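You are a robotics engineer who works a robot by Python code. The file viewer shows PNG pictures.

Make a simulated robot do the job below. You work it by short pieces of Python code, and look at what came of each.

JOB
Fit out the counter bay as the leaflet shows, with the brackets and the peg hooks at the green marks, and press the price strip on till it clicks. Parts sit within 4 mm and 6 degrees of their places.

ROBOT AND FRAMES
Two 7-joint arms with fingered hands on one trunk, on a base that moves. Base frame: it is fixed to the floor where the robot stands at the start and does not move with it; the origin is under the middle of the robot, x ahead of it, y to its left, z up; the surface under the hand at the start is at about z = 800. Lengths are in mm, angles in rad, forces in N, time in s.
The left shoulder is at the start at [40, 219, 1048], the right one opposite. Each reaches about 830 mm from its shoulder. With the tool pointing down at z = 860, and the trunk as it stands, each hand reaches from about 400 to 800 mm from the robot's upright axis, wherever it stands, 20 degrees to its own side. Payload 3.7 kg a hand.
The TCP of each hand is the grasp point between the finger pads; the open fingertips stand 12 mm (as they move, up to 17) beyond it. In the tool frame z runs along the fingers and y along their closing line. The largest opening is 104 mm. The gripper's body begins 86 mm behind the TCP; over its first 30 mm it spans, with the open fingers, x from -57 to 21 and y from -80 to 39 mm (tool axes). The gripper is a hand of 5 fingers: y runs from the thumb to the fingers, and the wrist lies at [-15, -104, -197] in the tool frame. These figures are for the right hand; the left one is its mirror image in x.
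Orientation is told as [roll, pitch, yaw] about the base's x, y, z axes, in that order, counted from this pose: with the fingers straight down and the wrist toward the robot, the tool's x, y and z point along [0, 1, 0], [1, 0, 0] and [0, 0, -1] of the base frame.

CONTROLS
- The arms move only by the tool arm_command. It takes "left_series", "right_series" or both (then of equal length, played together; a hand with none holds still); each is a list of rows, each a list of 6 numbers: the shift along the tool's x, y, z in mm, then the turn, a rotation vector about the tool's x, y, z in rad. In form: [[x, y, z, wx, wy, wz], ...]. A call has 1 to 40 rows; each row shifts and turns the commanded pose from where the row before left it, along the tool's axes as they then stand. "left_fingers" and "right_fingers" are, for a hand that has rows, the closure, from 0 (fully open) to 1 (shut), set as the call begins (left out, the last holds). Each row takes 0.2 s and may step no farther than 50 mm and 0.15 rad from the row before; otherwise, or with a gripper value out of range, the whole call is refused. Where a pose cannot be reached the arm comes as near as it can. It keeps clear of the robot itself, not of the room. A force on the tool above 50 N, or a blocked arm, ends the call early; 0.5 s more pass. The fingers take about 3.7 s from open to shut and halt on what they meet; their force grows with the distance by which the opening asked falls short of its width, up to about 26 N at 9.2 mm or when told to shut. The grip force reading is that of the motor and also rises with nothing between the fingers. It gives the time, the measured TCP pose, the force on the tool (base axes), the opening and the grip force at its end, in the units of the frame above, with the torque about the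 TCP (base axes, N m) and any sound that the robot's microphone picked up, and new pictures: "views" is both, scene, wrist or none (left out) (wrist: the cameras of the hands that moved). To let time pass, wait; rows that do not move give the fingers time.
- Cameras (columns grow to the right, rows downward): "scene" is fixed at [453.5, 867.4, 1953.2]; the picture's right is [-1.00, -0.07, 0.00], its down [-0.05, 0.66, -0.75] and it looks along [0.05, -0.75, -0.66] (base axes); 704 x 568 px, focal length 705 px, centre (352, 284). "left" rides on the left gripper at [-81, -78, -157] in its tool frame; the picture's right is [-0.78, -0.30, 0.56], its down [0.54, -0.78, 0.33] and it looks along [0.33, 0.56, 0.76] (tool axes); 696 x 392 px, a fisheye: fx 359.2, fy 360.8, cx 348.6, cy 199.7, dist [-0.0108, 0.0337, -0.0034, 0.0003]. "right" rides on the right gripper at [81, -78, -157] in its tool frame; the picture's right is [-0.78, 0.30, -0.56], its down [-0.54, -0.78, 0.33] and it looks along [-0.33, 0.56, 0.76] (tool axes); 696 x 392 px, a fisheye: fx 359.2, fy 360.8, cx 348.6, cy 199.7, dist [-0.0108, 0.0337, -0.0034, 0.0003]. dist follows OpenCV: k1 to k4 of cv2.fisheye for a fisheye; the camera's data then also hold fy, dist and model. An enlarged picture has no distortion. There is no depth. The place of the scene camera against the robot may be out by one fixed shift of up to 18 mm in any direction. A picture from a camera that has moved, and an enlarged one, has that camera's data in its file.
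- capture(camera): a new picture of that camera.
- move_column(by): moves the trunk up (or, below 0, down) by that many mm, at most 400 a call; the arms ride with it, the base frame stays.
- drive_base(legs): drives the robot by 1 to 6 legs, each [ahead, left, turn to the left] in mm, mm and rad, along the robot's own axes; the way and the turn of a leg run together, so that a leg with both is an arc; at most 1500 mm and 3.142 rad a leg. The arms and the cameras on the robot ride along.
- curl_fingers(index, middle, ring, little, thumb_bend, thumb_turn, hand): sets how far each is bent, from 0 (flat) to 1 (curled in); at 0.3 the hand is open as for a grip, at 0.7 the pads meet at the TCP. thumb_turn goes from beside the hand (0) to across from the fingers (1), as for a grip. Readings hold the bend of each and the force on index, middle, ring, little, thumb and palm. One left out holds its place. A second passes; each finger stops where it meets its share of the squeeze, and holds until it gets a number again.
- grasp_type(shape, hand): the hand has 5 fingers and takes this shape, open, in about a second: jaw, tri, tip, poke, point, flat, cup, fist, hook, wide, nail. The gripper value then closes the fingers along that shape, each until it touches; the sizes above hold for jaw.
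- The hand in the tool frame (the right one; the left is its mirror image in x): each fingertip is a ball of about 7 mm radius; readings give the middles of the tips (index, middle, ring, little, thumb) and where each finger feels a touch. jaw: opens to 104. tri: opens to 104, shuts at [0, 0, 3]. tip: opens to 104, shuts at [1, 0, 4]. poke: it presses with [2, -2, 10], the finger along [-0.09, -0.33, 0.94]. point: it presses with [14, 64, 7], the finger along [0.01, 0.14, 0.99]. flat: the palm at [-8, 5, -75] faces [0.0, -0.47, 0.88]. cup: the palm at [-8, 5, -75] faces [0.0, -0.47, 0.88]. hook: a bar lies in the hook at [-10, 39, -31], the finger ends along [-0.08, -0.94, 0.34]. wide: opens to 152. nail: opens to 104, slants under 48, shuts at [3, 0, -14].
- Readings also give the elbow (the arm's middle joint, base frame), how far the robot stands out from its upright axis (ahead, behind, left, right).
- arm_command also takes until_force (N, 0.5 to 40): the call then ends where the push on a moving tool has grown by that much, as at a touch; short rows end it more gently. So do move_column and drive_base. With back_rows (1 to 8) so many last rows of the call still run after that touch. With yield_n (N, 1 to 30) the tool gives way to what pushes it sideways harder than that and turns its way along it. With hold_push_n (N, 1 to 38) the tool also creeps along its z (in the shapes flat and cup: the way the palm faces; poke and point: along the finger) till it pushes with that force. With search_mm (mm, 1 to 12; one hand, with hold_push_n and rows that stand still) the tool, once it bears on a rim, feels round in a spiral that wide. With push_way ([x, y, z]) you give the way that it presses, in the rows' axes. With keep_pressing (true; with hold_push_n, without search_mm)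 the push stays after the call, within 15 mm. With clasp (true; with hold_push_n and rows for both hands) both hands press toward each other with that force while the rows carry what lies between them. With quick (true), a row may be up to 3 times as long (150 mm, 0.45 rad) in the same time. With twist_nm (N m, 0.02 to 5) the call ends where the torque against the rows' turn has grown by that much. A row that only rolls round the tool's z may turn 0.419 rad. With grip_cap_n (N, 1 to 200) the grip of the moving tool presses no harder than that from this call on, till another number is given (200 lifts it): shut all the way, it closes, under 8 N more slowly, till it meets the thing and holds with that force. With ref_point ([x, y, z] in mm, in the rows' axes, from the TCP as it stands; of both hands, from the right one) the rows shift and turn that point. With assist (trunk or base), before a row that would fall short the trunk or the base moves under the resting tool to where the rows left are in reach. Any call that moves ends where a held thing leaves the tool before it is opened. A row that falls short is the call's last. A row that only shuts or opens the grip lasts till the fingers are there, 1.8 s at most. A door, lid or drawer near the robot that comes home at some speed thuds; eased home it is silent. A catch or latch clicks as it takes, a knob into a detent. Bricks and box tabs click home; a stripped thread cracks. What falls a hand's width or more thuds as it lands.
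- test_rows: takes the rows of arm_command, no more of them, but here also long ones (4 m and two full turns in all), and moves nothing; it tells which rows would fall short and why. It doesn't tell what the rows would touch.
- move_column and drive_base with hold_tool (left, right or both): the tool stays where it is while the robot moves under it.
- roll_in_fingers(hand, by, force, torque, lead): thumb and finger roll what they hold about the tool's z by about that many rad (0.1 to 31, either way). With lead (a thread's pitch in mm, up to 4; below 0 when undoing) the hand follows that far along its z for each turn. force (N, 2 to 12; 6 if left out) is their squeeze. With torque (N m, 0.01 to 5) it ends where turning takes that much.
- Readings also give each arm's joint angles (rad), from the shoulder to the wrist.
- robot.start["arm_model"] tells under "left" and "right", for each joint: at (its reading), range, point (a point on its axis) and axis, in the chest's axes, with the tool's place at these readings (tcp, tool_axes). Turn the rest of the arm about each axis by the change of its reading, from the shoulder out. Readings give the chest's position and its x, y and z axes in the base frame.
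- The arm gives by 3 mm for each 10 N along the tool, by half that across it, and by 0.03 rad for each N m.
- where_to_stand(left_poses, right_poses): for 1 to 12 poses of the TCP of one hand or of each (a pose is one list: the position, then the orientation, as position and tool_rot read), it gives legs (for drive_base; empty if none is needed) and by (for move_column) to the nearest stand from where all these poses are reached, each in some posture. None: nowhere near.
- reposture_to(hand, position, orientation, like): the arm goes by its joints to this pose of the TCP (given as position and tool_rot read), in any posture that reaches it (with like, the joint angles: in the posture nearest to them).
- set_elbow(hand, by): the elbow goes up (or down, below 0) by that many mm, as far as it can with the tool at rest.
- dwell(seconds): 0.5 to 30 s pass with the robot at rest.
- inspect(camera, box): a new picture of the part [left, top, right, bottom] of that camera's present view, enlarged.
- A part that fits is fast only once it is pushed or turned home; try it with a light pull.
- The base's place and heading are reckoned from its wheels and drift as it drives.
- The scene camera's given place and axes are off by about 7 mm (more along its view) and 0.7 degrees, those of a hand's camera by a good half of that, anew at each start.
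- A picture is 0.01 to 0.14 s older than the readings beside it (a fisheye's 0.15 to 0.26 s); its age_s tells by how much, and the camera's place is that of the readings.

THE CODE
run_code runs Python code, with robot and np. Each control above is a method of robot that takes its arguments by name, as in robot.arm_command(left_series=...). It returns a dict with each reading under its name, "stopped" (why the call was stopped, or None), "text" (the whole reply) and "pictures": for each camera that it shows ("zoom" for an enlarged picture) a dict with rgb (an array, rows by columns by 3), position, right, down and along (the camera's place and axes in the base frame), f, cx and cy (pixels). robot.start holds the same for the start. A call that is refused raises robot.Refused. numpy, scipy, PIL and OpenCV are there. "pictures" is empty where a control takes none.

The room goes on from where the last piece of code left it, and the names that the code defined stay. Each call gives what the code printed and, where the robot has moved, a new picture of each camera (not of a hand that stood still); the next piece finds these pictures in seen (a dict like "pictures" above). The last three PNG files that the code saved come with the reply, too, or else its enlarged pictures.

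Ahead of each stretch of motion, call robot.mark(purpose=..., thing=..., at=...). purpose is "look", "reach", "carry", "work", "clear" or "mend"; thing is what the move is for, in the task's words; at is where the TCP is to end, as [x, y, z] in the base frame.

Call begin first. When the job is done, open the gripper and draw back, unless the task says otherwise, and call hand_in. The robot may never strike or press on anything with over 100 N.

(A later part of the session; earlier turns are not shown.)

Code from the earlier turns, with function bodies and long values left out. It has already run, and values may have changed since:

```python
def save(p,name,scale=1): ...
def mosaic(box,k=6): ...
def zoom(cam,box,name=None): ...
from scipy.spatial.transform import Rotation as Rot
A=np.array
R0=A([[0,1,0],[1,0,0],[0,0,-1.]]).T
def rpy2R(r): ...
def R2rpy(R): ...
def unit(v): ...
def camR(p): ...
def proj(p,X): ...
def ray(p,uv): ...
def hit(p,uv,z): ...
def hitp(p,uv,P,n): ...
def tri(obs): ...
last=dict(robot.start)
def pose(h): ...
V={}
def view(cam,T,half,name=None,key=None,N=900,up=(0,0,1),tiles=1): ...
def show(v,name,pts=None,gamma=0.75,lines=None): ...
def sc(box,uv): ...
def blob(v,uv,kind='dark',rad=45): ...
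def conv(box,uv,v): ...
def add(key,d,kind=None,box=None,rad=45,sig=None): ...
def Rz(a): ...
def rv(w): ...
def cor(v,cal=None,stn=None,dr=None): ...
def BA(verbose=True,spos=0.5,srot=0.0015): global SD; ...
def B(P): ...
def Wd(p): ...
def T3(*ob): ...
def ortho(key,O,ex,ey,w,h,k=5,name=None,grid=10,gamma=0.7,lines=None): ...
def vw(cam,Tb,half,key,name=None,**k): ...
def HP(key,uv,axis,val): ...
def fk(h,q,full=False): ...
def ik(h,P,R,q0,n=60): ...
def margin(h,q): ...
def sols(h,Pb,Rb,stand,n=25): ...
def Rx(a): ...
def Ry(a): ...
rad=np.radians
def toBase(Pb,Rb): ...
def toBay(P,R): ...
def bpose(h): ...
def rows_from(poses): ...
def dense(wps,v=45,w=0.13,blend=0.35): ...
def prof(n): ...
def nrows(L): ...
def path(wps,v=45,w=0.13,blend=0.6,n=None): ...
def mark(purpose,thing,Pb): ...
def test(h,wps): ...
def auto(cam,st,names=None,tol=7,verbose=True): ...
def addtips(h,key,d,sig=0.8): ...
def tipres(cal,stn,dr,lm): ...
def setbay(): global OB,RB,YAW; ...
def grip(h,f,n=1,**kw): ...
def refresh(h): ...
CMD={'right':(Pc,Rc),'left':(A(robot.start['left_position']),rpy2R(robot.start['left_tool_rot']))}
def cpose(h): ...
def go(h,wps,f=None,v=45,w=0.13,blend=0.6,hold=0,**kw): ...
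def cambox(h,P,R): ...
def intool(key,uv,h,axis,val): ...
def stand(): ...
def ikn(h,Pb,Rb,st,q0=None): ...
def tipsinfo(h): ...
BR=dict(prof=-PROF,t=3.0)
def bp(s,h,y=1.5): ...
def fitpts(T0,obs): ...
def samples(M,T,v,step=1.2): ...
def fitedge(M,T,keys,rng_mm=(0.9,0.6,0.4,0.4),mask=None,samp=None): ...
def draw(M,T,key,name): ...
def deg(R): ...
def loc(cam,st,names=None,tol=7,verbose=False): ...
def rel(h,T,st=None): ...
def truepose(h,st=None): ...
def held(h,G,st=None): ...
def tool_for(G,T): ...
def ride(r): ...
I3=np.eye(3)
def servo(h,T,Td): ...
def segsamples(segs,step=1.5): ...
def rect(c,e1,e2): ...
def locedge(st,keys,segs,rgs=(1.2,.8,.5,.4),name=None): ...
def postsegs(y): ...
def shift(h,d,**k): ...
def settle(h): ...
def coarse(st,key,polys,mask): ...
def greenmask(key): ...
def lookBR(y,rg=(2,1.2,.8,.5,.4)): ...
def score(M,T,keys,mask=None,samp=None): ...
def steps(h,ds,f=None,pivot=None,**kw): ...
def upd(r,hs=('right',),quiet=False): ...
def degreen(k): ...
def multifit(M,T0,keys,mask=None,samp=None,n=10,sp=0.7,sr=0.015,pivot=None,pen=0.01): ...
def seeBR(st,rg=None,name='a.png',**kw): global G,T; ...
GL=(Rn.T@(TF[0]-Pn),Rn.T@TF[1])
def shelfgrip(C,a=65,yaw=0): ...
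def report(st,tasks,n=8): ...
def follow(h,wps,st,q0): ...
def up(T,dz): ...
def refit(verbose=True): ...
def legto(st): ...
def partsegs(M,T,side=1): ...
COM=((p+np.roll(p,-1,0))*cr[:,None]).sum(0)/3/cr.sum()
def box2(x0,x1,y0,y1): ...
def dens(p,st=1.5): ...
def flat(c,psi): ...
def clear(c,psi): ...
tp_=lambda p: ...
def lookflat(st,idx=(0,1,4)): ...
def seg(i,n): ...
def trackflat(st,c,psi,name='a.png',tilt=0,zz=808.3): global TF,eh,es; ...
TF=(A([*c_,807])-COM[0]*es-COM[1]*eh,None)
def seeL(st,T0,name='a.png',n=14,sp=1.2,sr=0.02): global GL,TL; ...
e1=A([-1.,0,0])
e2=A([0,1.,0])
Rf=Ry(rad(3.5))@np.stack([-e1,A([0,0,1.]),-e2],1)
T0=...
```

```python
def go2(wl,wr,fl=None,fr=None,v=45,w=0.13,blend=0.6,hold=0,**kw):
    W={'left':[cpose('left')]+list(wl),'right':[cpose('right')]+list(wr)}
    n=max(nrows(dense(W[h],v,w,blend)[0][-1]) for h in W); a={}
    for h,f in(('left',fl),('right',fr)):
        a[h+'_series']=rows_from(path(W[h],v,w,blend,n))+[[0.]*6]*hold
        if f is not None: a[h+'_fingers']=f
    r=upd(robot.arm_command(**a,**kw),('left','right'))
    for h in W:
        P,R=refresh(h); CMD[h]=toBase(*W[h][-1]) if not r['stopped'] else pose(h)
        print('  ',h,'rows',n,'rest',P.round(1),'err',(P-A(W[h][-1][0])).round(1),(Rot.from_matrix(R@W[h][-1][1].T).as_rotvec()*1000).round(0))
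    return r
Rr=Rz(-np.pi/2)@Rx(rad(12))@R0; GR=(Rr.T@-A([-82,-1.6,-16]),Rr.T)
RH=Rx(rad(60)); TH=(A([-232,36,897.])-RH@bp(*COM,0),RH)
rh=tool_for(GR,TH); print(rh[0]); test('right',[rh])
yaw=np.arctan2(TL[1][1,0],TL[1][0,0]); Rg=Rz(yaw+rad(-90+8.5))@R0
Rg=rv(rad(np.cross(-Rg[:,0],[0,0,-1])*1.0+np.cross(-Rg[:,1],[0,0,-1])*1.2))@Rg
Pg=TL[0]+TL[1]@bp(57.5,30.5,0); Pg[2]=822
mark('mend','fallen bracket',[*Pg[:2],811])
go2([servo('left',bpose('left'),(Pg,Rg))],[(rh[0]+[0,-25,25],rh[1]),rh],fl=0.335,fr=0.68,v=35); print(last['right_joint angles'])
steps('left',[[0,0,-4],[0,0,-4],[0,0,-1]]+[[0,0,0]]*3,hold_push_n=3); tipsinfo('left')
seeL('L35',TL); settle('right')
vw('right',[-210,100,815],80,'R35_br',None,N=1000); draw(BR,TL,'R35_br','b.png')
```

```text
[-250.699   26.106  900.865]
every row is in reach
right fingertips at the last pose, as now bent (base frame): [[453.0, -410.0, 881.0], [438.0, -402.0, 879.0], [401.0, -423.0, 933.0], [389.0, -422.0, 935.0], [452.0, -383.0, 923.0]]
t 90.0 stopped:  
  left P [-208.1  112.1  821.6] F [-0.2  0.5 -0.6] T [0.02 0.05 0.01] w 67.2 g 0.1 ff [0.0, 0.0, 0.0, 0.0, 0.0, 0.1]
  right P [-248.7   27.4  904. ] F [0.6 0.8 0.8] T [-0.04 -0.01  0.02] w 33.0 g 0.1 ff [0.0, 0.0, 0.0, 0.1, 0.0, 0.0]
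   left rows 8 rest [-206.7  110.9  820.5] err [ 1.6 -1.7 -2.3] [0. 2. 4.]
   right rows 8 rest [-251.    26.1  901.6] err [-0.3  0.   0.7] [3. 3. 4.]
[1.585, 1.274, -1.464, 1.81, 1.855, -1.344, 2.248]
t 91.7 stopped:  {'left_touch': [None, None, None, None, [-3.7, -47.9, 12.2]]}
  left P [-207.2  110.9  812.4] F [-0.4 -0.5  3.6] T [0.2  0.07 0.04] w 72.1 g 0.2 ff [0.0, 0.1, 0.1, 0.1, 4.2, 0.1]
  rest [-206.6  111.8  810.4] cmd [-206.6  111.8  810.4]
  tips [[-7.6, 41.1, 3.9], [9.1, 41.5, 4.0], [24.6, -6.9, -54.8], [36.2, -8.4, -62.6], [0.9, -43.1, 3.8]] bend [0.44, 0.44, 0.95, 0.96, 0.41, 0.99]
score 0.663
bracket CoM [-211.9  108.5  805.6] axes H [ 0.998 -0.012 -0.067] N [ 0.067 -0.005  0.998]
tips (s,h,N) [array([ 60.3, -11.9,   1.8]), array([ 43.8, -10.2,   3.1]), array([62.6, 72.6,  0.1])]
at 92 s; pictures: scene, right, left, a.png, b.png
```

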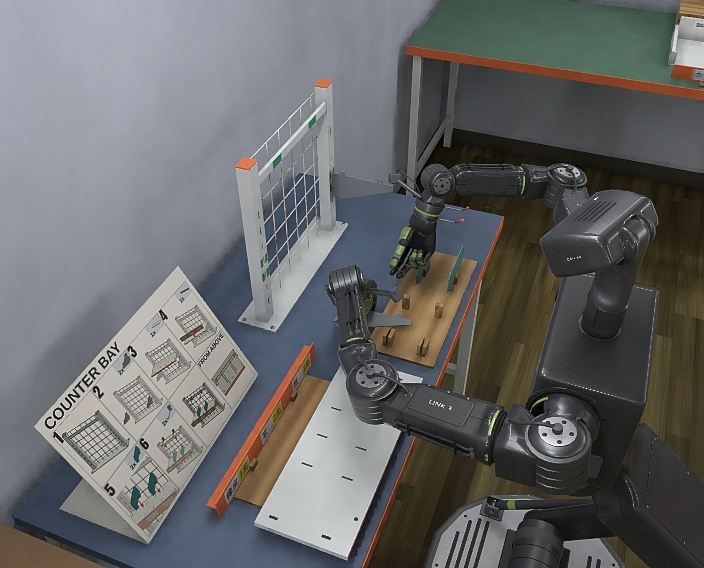

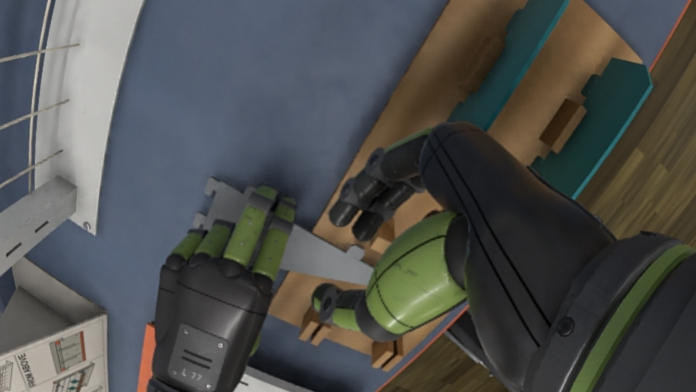

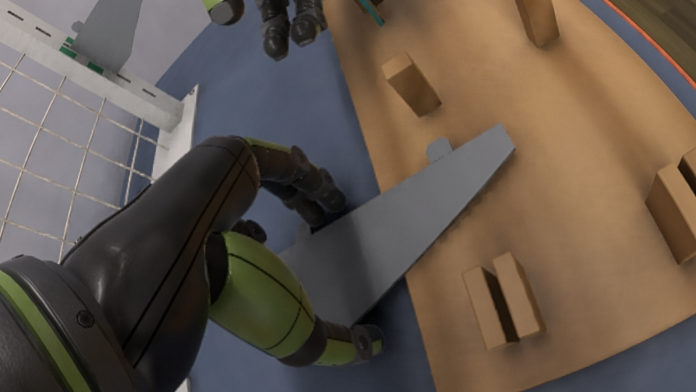

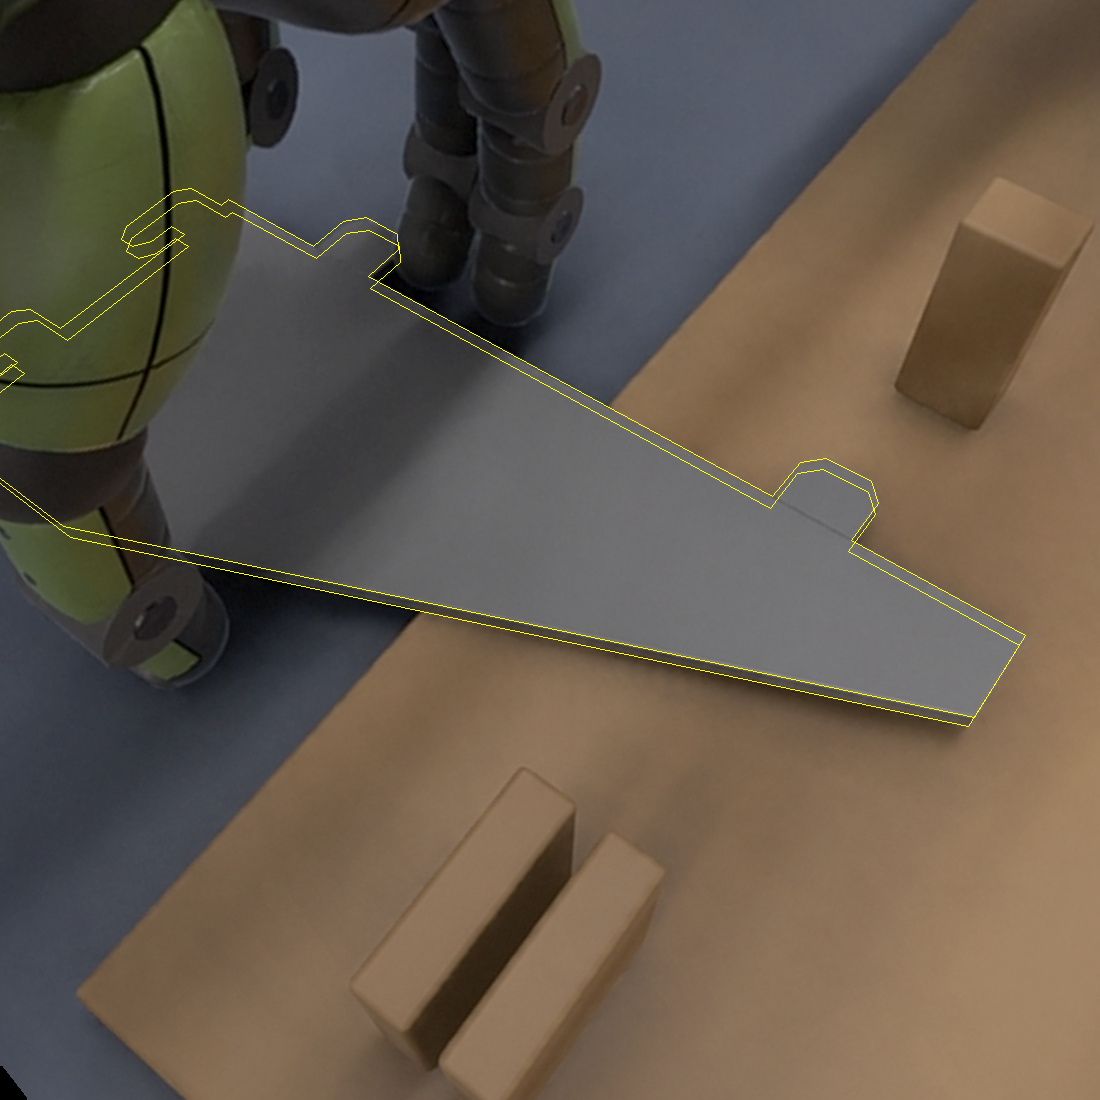

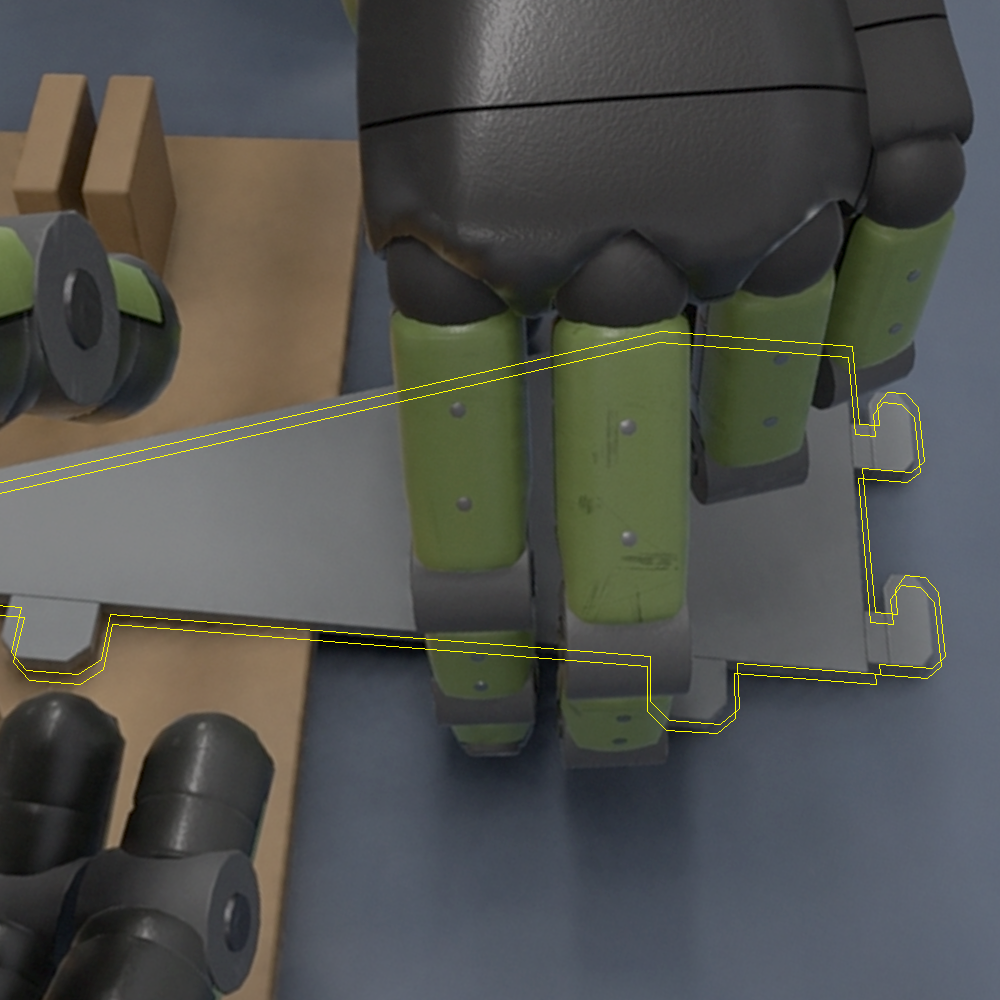

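```python
P,R=bpose('left'); ax=np.cross(R[:,1],[0,0,-1])
steps('left',[[0,-0.5,0,*(ax*0.7)]]+[[0,0,0]]*3,pivot=P+R@A([0,-40,11]),f=0.455,hold_push_n=3,grip_cap_n=6); tipsinfo('left')
steps('left',[[-2,0,0],[-4,0,0],[-4,0,0],[-4,0,0],[-3,0,0],[0,0,0],[0,0,0]],hold_push_n=2); tipsinfo('left')
seeL('L36',(TL[0]+[-16,0,0],TL[1]),n=24,sp=2)
```

```text
t 93.0 stopped:  {'left_touch': [[-7.3, 26.5, 3.9], [9.3, 28.6, 5.2], None, None, [-1.3, -37.3, 6.9]]}
  left P [-208.   112.3  811.4] F [-0.2  0.5  3.6] T [0.14 0.01 0.03] w 55.8 g 2.4 ff [1.3, 2.2, 0.0, 0.0, 6.4, 0.1]
  rest [-206.4  110.8  811.7] cmd [-206.4  110.8  811.7]
  tips [[-9.6, 32.7, 4.3], [9.6, 34.0, 3.3], [25.5, -6.6, -60.7], [36.1, -9.1, -66.3], [0.1, -37.7, 2.7]] bend [0.5, 0.49, 0.99, 0.99, 0.47, 1.0]
t 94.5 stopped: stopped in row 6 (left hand): the held thing left the tool; the commanded pose is now the measured one {'left_touch': [None, None, None, None, [-4.5, -40.9, 11.8]]}
  left P [-220.7  112.2  811.1] F [-0.4 -0.1  1.7] T [0.04 0.01 0.  ] w 56.6 g 0.0 ff [0.0, 0.2, 0.0, 0.1, 1.2, 0.0]
  rest [-220.4  112.3  810.3] cmd [-222.4  111.8  812.7]
  tips [[-9.5, 34.9, 3.5], [8.6, 36.1, 4.3], [25.1, -6.6, -56.3], [36.8, -7.6, -62.3], [-0.3, -36.6, 2.7]] bend [0.48, 0.48, 0.95, 0.96, 0.48, 1.0]
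score 0.394
bracket CoM [-224.5  105.2  805. ] axes H [ 1.     0.025 -0.002] N [0.002 0.007 1.   ]
tips (s,h,N) [array([65.3, -2.2,  1.7]), array([47.1, -1.7,  1.2]), array([62.7, 69.8,  2.5])]
at 94 s; pictures: scene, left, a.png
```

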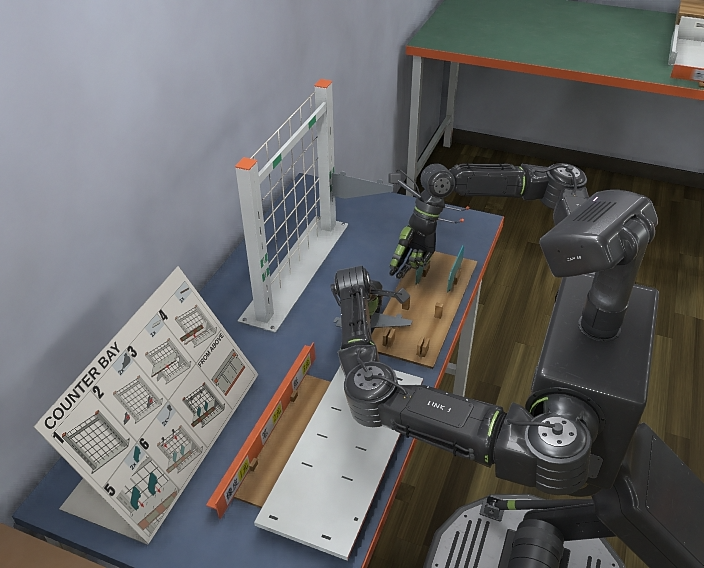

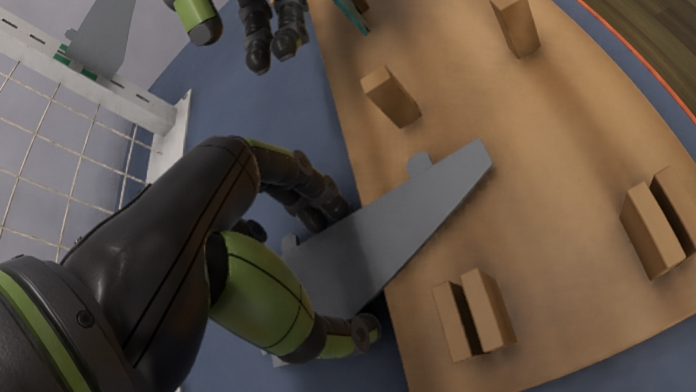

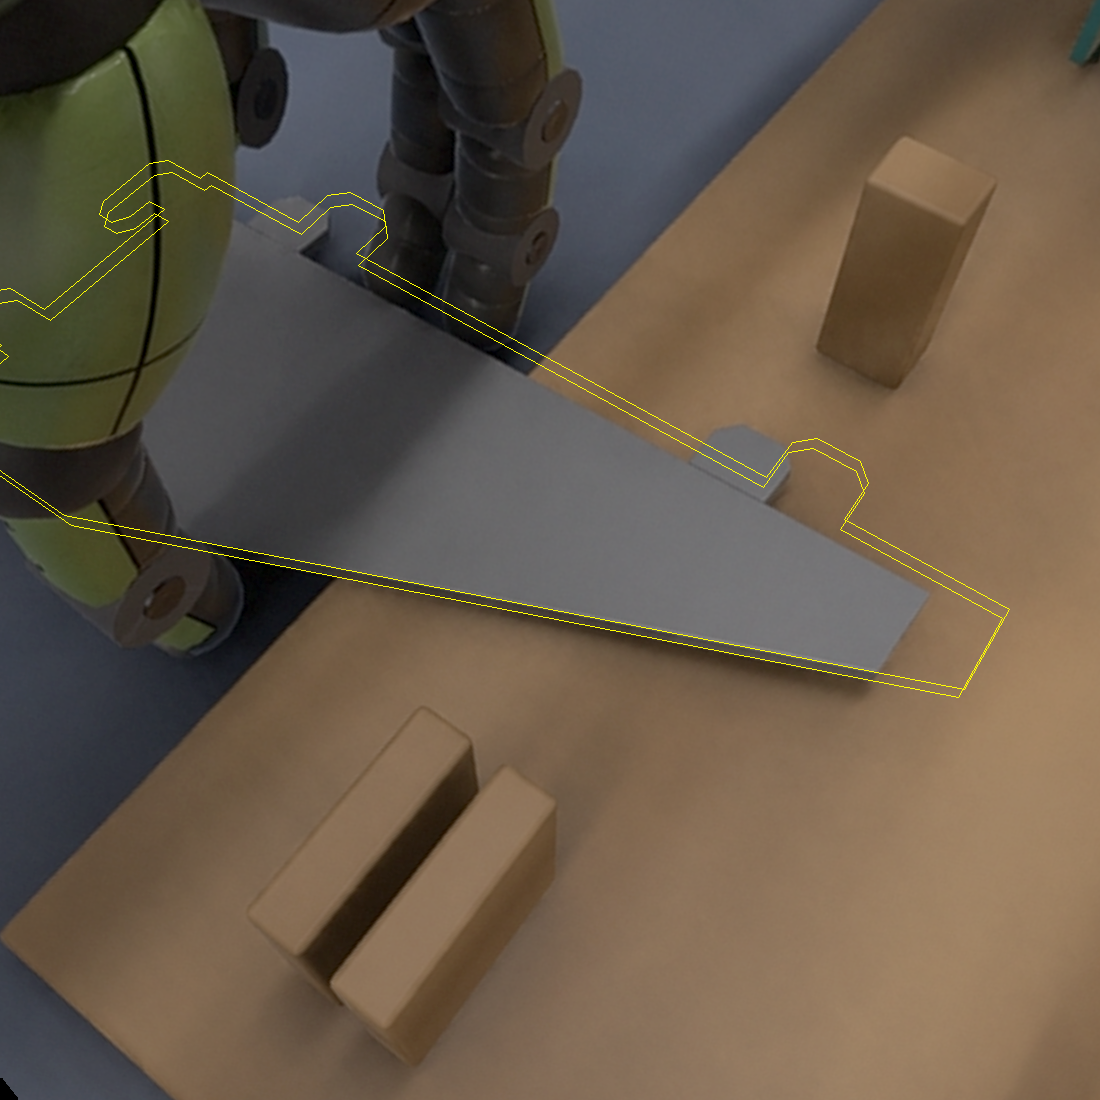

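```python
Rf=Rz(-0.012)@Ry(rad(3.6))@np.stack([-e1,A([0,0,1.]),-e2],1)
seeL('L36',(A([-211.9,108.5,805.8])-Rf@bp(*COM,0),Rf),n=24,sp=1.5)
print('edge',HP('L36_br',(529,375),'z',806.7))
steps('left',[[-1,-0.5,0],[-0.8,-0.5,0]]+[[0,0,0]]*5,f=1.0,hold_push_n=6,grip_cap_n=9); tipsinfo('left')
seeL('L37',TL)
upd(robot.dwell(seconds=0.5),('left',)); tipsinfo('left')
seeL('L38',TL)
```

```text
score 0.643
bracket CoM [-212.5  109.8  802.9] axes H [ 0.997 -0.014 -0.08 ] N [0.081 0.015 0.997]
tips (s,h,N) [array([76.3, -7. ,  2.4]), array([58.2, -5.8,  3.4]), array([76.6, 65.1,  3.9])]
edge [-219.529   85.343  806.7  ]
t 96.2 stopped:  {'left_touch': [[-9.1, 25.0, 4.9], [10.0, 25.5, 4.4], None, None, [0.4, -33.1, 6.5]]}
  left P [-222.2  109.8  811.3] F [0.7 1.3 5.4] T [ 0.19  0.02 -0.07] w 48.2 g 9.0 ff [4.0, 4.2, 0.0, 0.0, 12.2, 0.1]
  rest [-221.   110.9  811.8] cmd [-221.   110.9  811.8]
  tips [[-8.2, 29.3, 3.8], [8.6, 31.0, 3.7], [25.2, -6.1, -64.6], [37.1, -6.7, -68.2], [1.1, -34.0, 2.5]] bend [0.53, 0.52, 1.0, 1.0, 0.52, 1.0]
score 0.634
bracket CoM [-211.5  112.1  806.7] axes H [ 0.999 -0.005 -0.053] N [0.053 0.003 0.999]
tips (s,h,N) [array([77.4, -4.8,  0.5]), array([60.6, -4.5,  1.8]), array([75.9, 59.1,  1.8])]
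t 96.8 stopped:  {'left_touch': [[-9.3, 24.7, 5.5], [9.8, 26.6, 4.1], None, None, [0.2, -33.2, 5.8]]}
  left P [-222.2  109.8  811.3] F [0.1 1.6 5.8] T [ 0.16  0.06 -0.05] w 48.2 g 8.6 ff [4.0, 4.1, 0.0, 0.0, 12.3, 0.0]
  tips [[-8.2, 29.3, 3.8], [8.6, 31.0, 3.7], [25.0, -5.3, -65.1], [37.5, -5.8, -69.9], [1.1, -34.0, 2.5]] bend [0.53, 0.52, 1.0, 1.0, 0.52, 1.0]
score 0.653
bracket CoM [-211.4  111.9  806.5] axes H [ 0.999 -0.005 -0.052] N [0.052 0.004 0.999]
tips (s,h,N) [array([77.5, -4.7,  0.7]), array([60.7, -4.4,  2. ]), array([76. , 59.3,  2.1])]
at 97 s; pictures: scene, left, a.png
```

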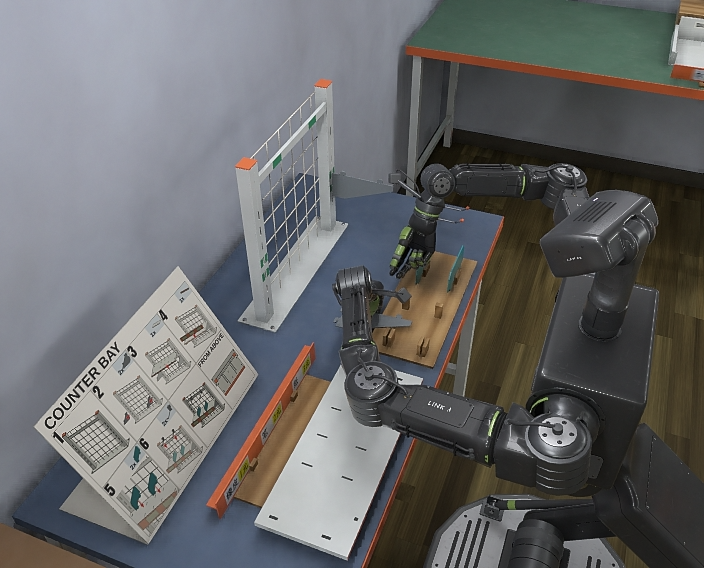

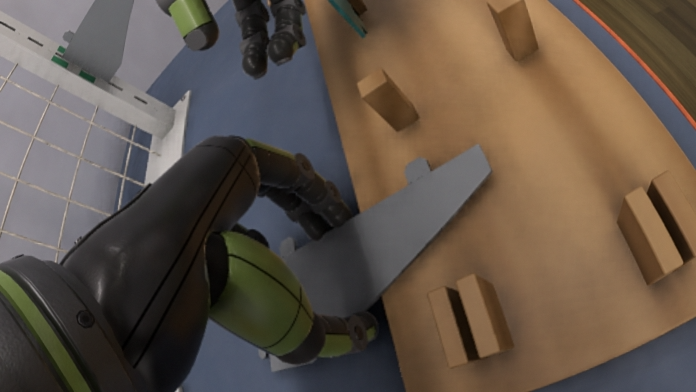

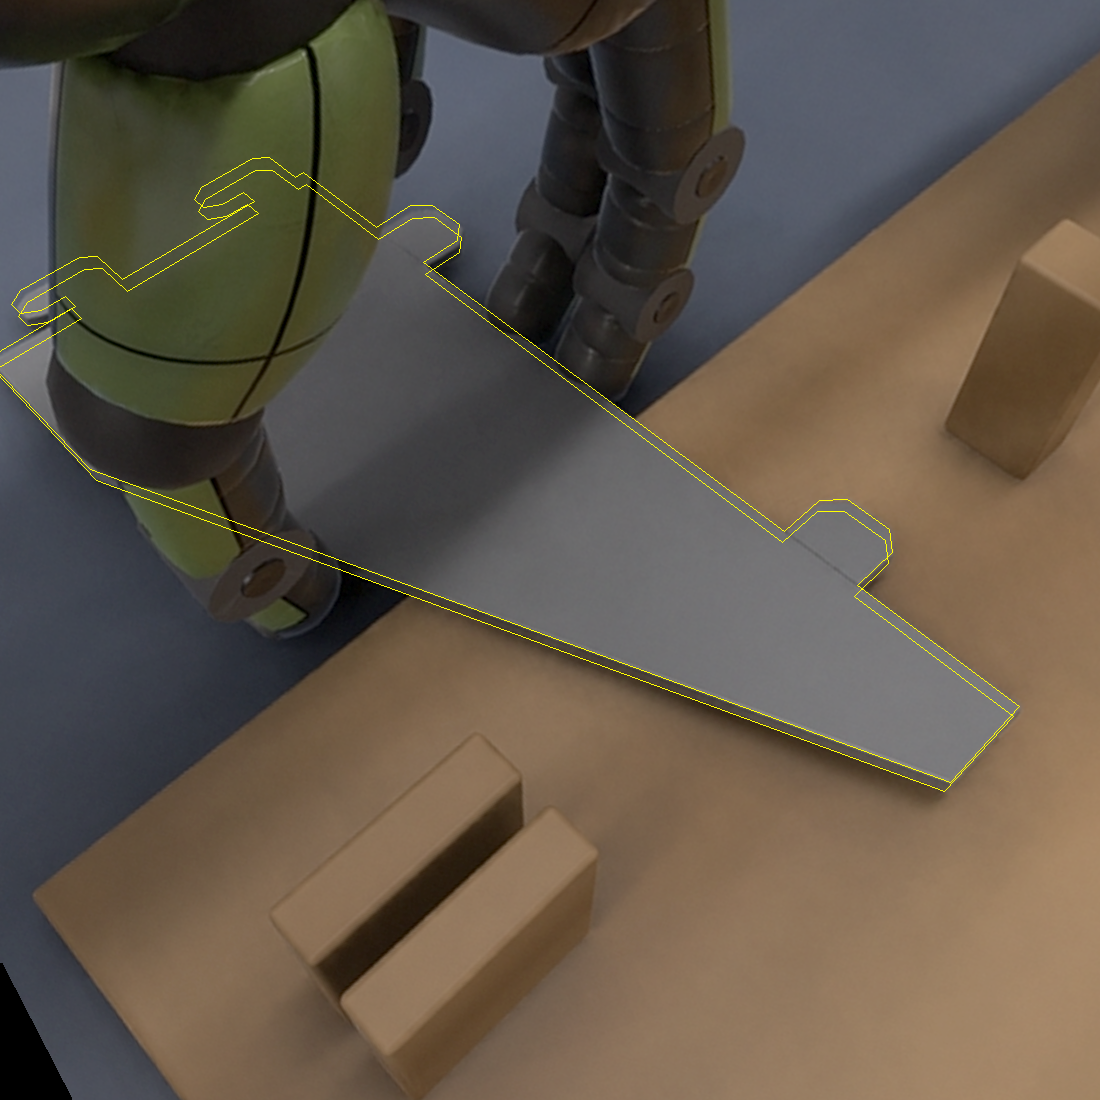

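```python
steps('left',[[0,0,2],[0,0,3],[0,0,4],[0,0,3],[0,0,2],[0,0,0],[0,0,0]]); tipsinfo('left')
settle('left'); seeL('L39',held('left',GL),n=24,sr=0.04)
```

```text
t 98.4 stopped: stopped in row 7 (left hand): the held thing left the tool; the commanded pose is now the measured one 
  left P [-223.4  111.2  823.6] F [-0.3  0.4 -0. ] T [-0.01 -0.01 -0.02] w 30.6 g 0.1 ff [0.0, 0.1, 0.0, 0.0, 0.0, 0.0]
  rest [-221.   110.9  824. ] cmd [-221.6  110.3  825.2]
  tips [[-8.4, 19.9, 2.7], [9.1, 20.6, 2.3], [25.1, -5.2, -61.3], [36.3, -8.0, -66.7], [-1.4, -18.8, 2.5]] bend [0.61, 0.6, 0.99, 1.0, 0.59, 1.0]
score 0.591
bracket CoM [-209.7  105.   806. ] axes H [ 0.998 -0.041 -0.052] N [0.052 0.002 0.999]
tips (s,h,N) [array([80.8, 11. , 14.2]), array([63.5, 13. , 15.8]), array([80. , 50.3, 14.3])]
at 99 s; pictures: scene, left, a.png
```

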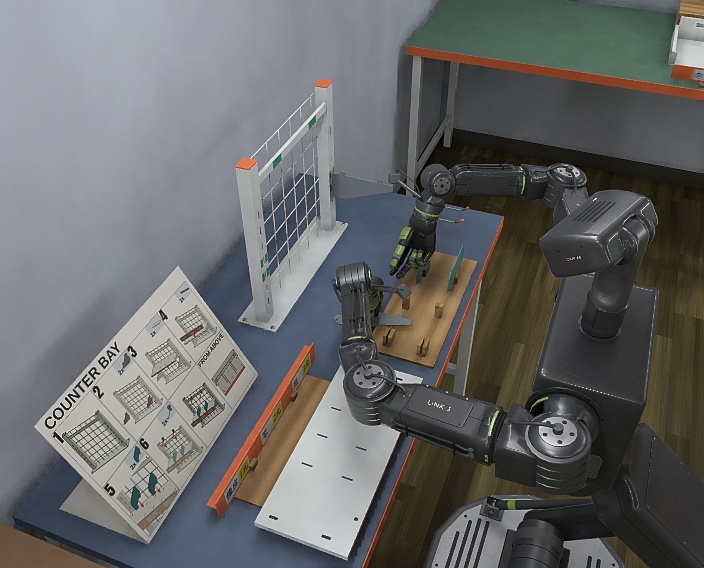

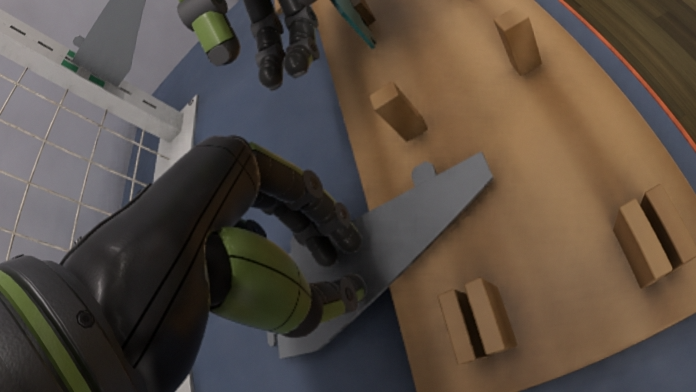

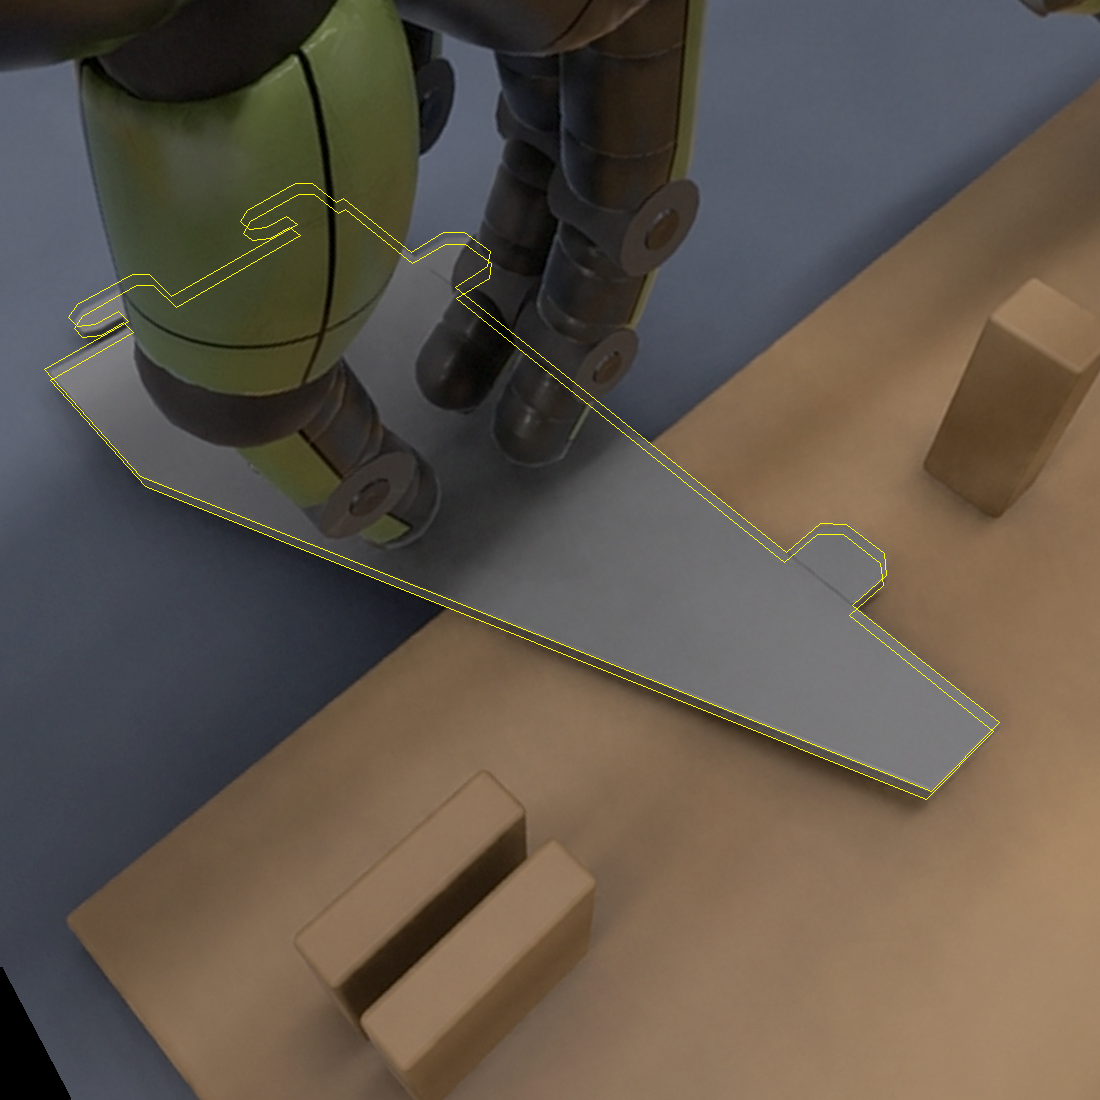

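```python
settle('left'); vw('left',[-380,80,803],90,'L39_front','a.png',N=900)
vw('scene',[-410,60,790],120,'S39_front','b.png',N=900)
for k,uvs in (('R0_tray',[(0,983),(600,872),(1150,765)]),('L0_tray',[(228,1199),(640,895),(1058,577)])): print([HP(k,uv,'z',800.7).round(1) for uv in uvs])
def flatT(c,psi,z=808.3):
    R=Rz(psi)@np.stack([A([1.,0,0]),A([0,0,1.]),A([0,-1.,0])],1); return (A([c[0],c[1],z])-R@bp(*COM,0),R)
TE=flatT([-425,103],rad(-6)); Rr=Rz(-np.pi/2)@Rx(rad(13))@R0; GR=(Rr.T@-A([-78,-1.6,-17]),Rr.T)
ge=tool_for(GR,TE); print(ge[0],cambox('right',*ge).min(0),cambox('right',*ge).max(0))
def about(T,pt,ax,ang): Q=rv(unit(ax)*ang); return (pt+Q@(T[0]-pt),Q@T[1])
pv=TE[0]+TE[1]@bp(20,70,-1.5)
seq=[(rh[0]+[-60,0,50],rh[1]),(ge[0]+[-35,-60,110],ge[1]),(ge[0]+[-20,-50,0],ge[1]),ge]+[up(about(ge,pv,TE[1][:,0],-rad(a)),a*.4) for a in(30,60,90)]+[tool_for(GR,([-25,190,991],I3))]
print(seq[-2][1])
for o in follow('right',seq,stand(),last['right_joint angles']): print(round(o[0],3),round(o[1],2),o[2].round(2),o[3].round(0))
test('right',seq)
```

```text
[array([-416.8,  253.3,  800.7]), array([-417.8,   47.4,  800.7]), array([-416.9, -150.6,  800.7])]
[array([-404.1,  241. ,  800.7]), array([-411.2,   74.9,  800.7]), array([-416.8, -121.7,  800.7])]
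[-440.611   95.087  806.7  ] [-436.33  -114.826  874.391] [-397.527  -68.634  921.097]
[[ 0.969 -0.105  0.224]
 [-0.102 -0.995 -0.024]
 [ 0.225  0.    -0.974]]
0.0 0.5 [ 1.63  1.43 -1.34  2.01  1.92 -1.46  2.35] [-611. -230. 1060.]
0.0 0.11 [ 1.5   2.19 -1.67  2.4   2.39 -1.06  1.81] [-842. -189. 1062.]
0.0 0.23 [ 1.43  1.96 -2.06  2.28  2.32 -0.71  1.53] [-780. -219. 1057.]
0.0 0.15 [ 1.25  1.79 -1.93  2.37  2.23 -0.48  1.7 ] [-725. -233. 1061.]
0.271 0.0 [ 1.1   1.7  -1.25  2.51  1.49 -1.02  2.82] [-693. -236. 1068.]
0.316 0.0 [ 1.52  0.99 -1.28  2.51  1.62 -1.87  3.  ] [-485. -174. 1047.]
0.609 0.0 [ 2.71 -0.03 -2.32  2.39  2.23 -1.16  3.  ] [-515.   89. 1327.]
0.114 0.22 [ 2.01 -0.01 -2.08  0.91  1.62 -1.79  2.38] [-383.  100. 1177.]
right hand would fall short: row 5, 6, 7, 8 (row 5: joint 4 at its end (1 is at the shoulder); short by 24.0 mm and 0.314 rad; another posture of the arm reaches the last pose; with assist the robot looks for a place from which the rows are in reach)
right fingertips at the last pose, as now bent (base frame): [[638.0, -310.0, 974.0], [622.0, -306.0, 970.0], [602.0, -267.0, 1023.0], [591.0, -263.0, 1027.0], [644.0, -262.0, 972.0]]
at 99 s; pictures: scene, a.png, b.png
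```

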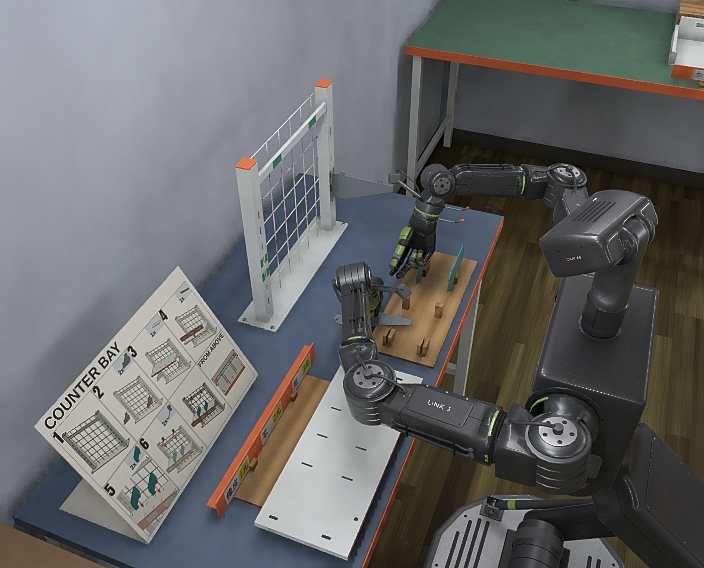

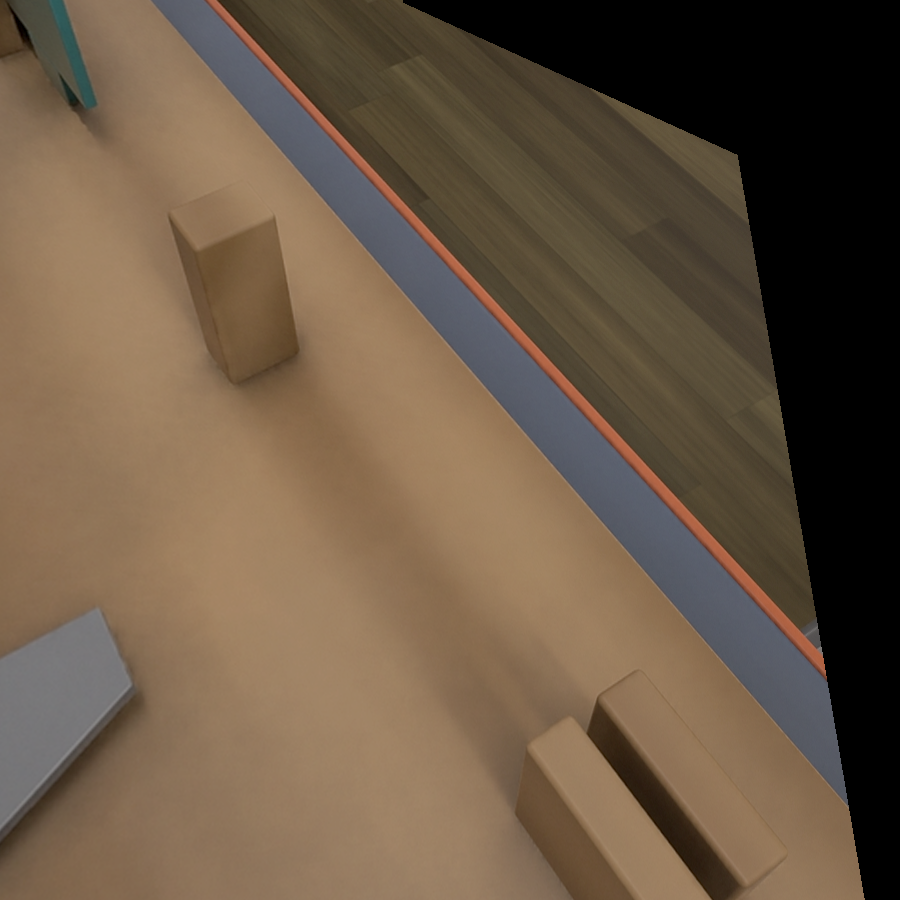

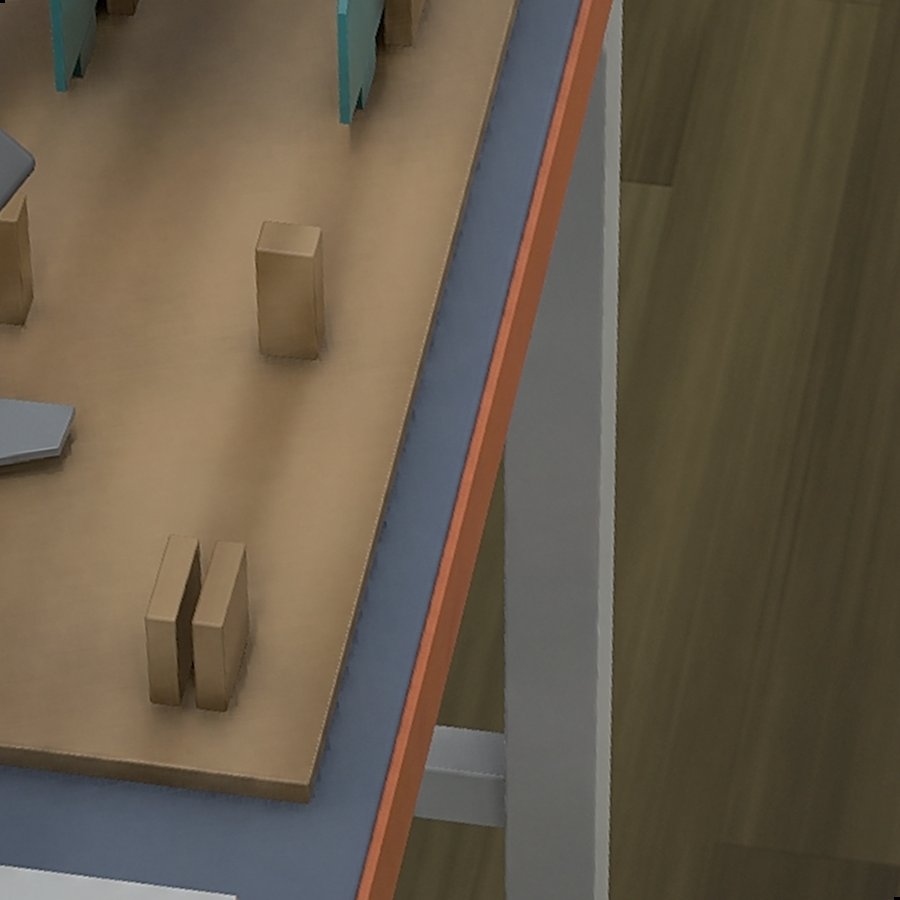

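```python
print([HP('L39_front',uv,'z',800.7).round(1) for uv in [(216,0),(824,651)]],[HP('L39_front',uv,'z',806.7).round(1) for uv in [(152,0),(846,802)]],[HP('S39_front',uv,'z',800.7).round(1) for uv in [(591,0),(370,899)]])
print(deg(bpose('left')[1]@R0.T))
yaw=np.arctan2(TL[1][1,0],TL[1][0,0]); Rg=Rz(yaw+rad(-90+6))@R0
Rg=rv(rad(np.cross(-Rg[:,0],[0,0,-1])*2.0))@Rg
Pg=TL[0]+TL[1]@bp(107.5,20,0); Pg[2]=825
mark('mend','slide the fallen bracket to the table edge',[*Pg[:2],819])
wait_r=(A([-440,-40,1010.]),Rx(rad(-25))@ge[1])
go2([servo('left',bpose('left'),(Pg,Rg))],[(rh[0]+[-20,-30,60],rh[1]),wait_r],fl=0.605,v=35); print(last['right_joint angles']); tipsinfo('left')
seeL('L40',TL)
```

```text
[array([-415.2,  -83.9,  800.7]), array([-416.5,  155.1,  800.7])] [array([-397.2,  -84.6,  806.7]), array([-397.6,  176.5,  806.7])] [array([-419.6, -116.4,  800.7]), array([-420.2,  229.4,  800.7])]
[  0.33  -1.16 -83.24]
t 101.7 stopped:  
  left P [-256.3  101.1  825.2] F [0.1 0.9 0. ] T [ 0.03  0.01 -0.01] w 39.7 g 0.1 ff [0.0, 0.0, 0.0, 0.0, 0.0, 0.1]
  right P [-439.7  -42.8 1013.4] F [-0.3  0.   0.1] T [ 0.02  0.01 -0.01] w 33.0 g 0.1 ff [0.0, 0.0, 0.0, 0.1, 0.0, 0.0]
   left rows 9 rest [-255.2  100.8  825. ] err [-0.6  1.2 -1.5] [-2.  6.  7.]
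   right rows 9 rest [-441.3  -41.9 1013.4] err [-1.3 -1.9  3.4] [1. 2. 1.]
[1.831, 1.901, -1.236, 2.173, 2.183, -1.67, 2.272]
  tips [[-9.2, 28.1, 3.5], [9.1, 27.5, 4.3], [25.1, -7.3, -55.4], [35.2, -8.0, -62.1], [0.3, -28.7, 3.7]] bend [0.54, 0.54, 0.95, 0.96, 0.55, 1.0]
score 0.620
bracket CoM [-209.7  104.3  805. ] axes H [ 0.997 -0.045 -0.062] N [0.062 0.003 0.998]
tips (s,h,N) [array([115.3,  -8.1,  12.8]), array([97.2, -5.4, 13.7]), array([112.4,  49.4,  13.4])]
at 102 s; pictures: scene, right, left, a.png
```

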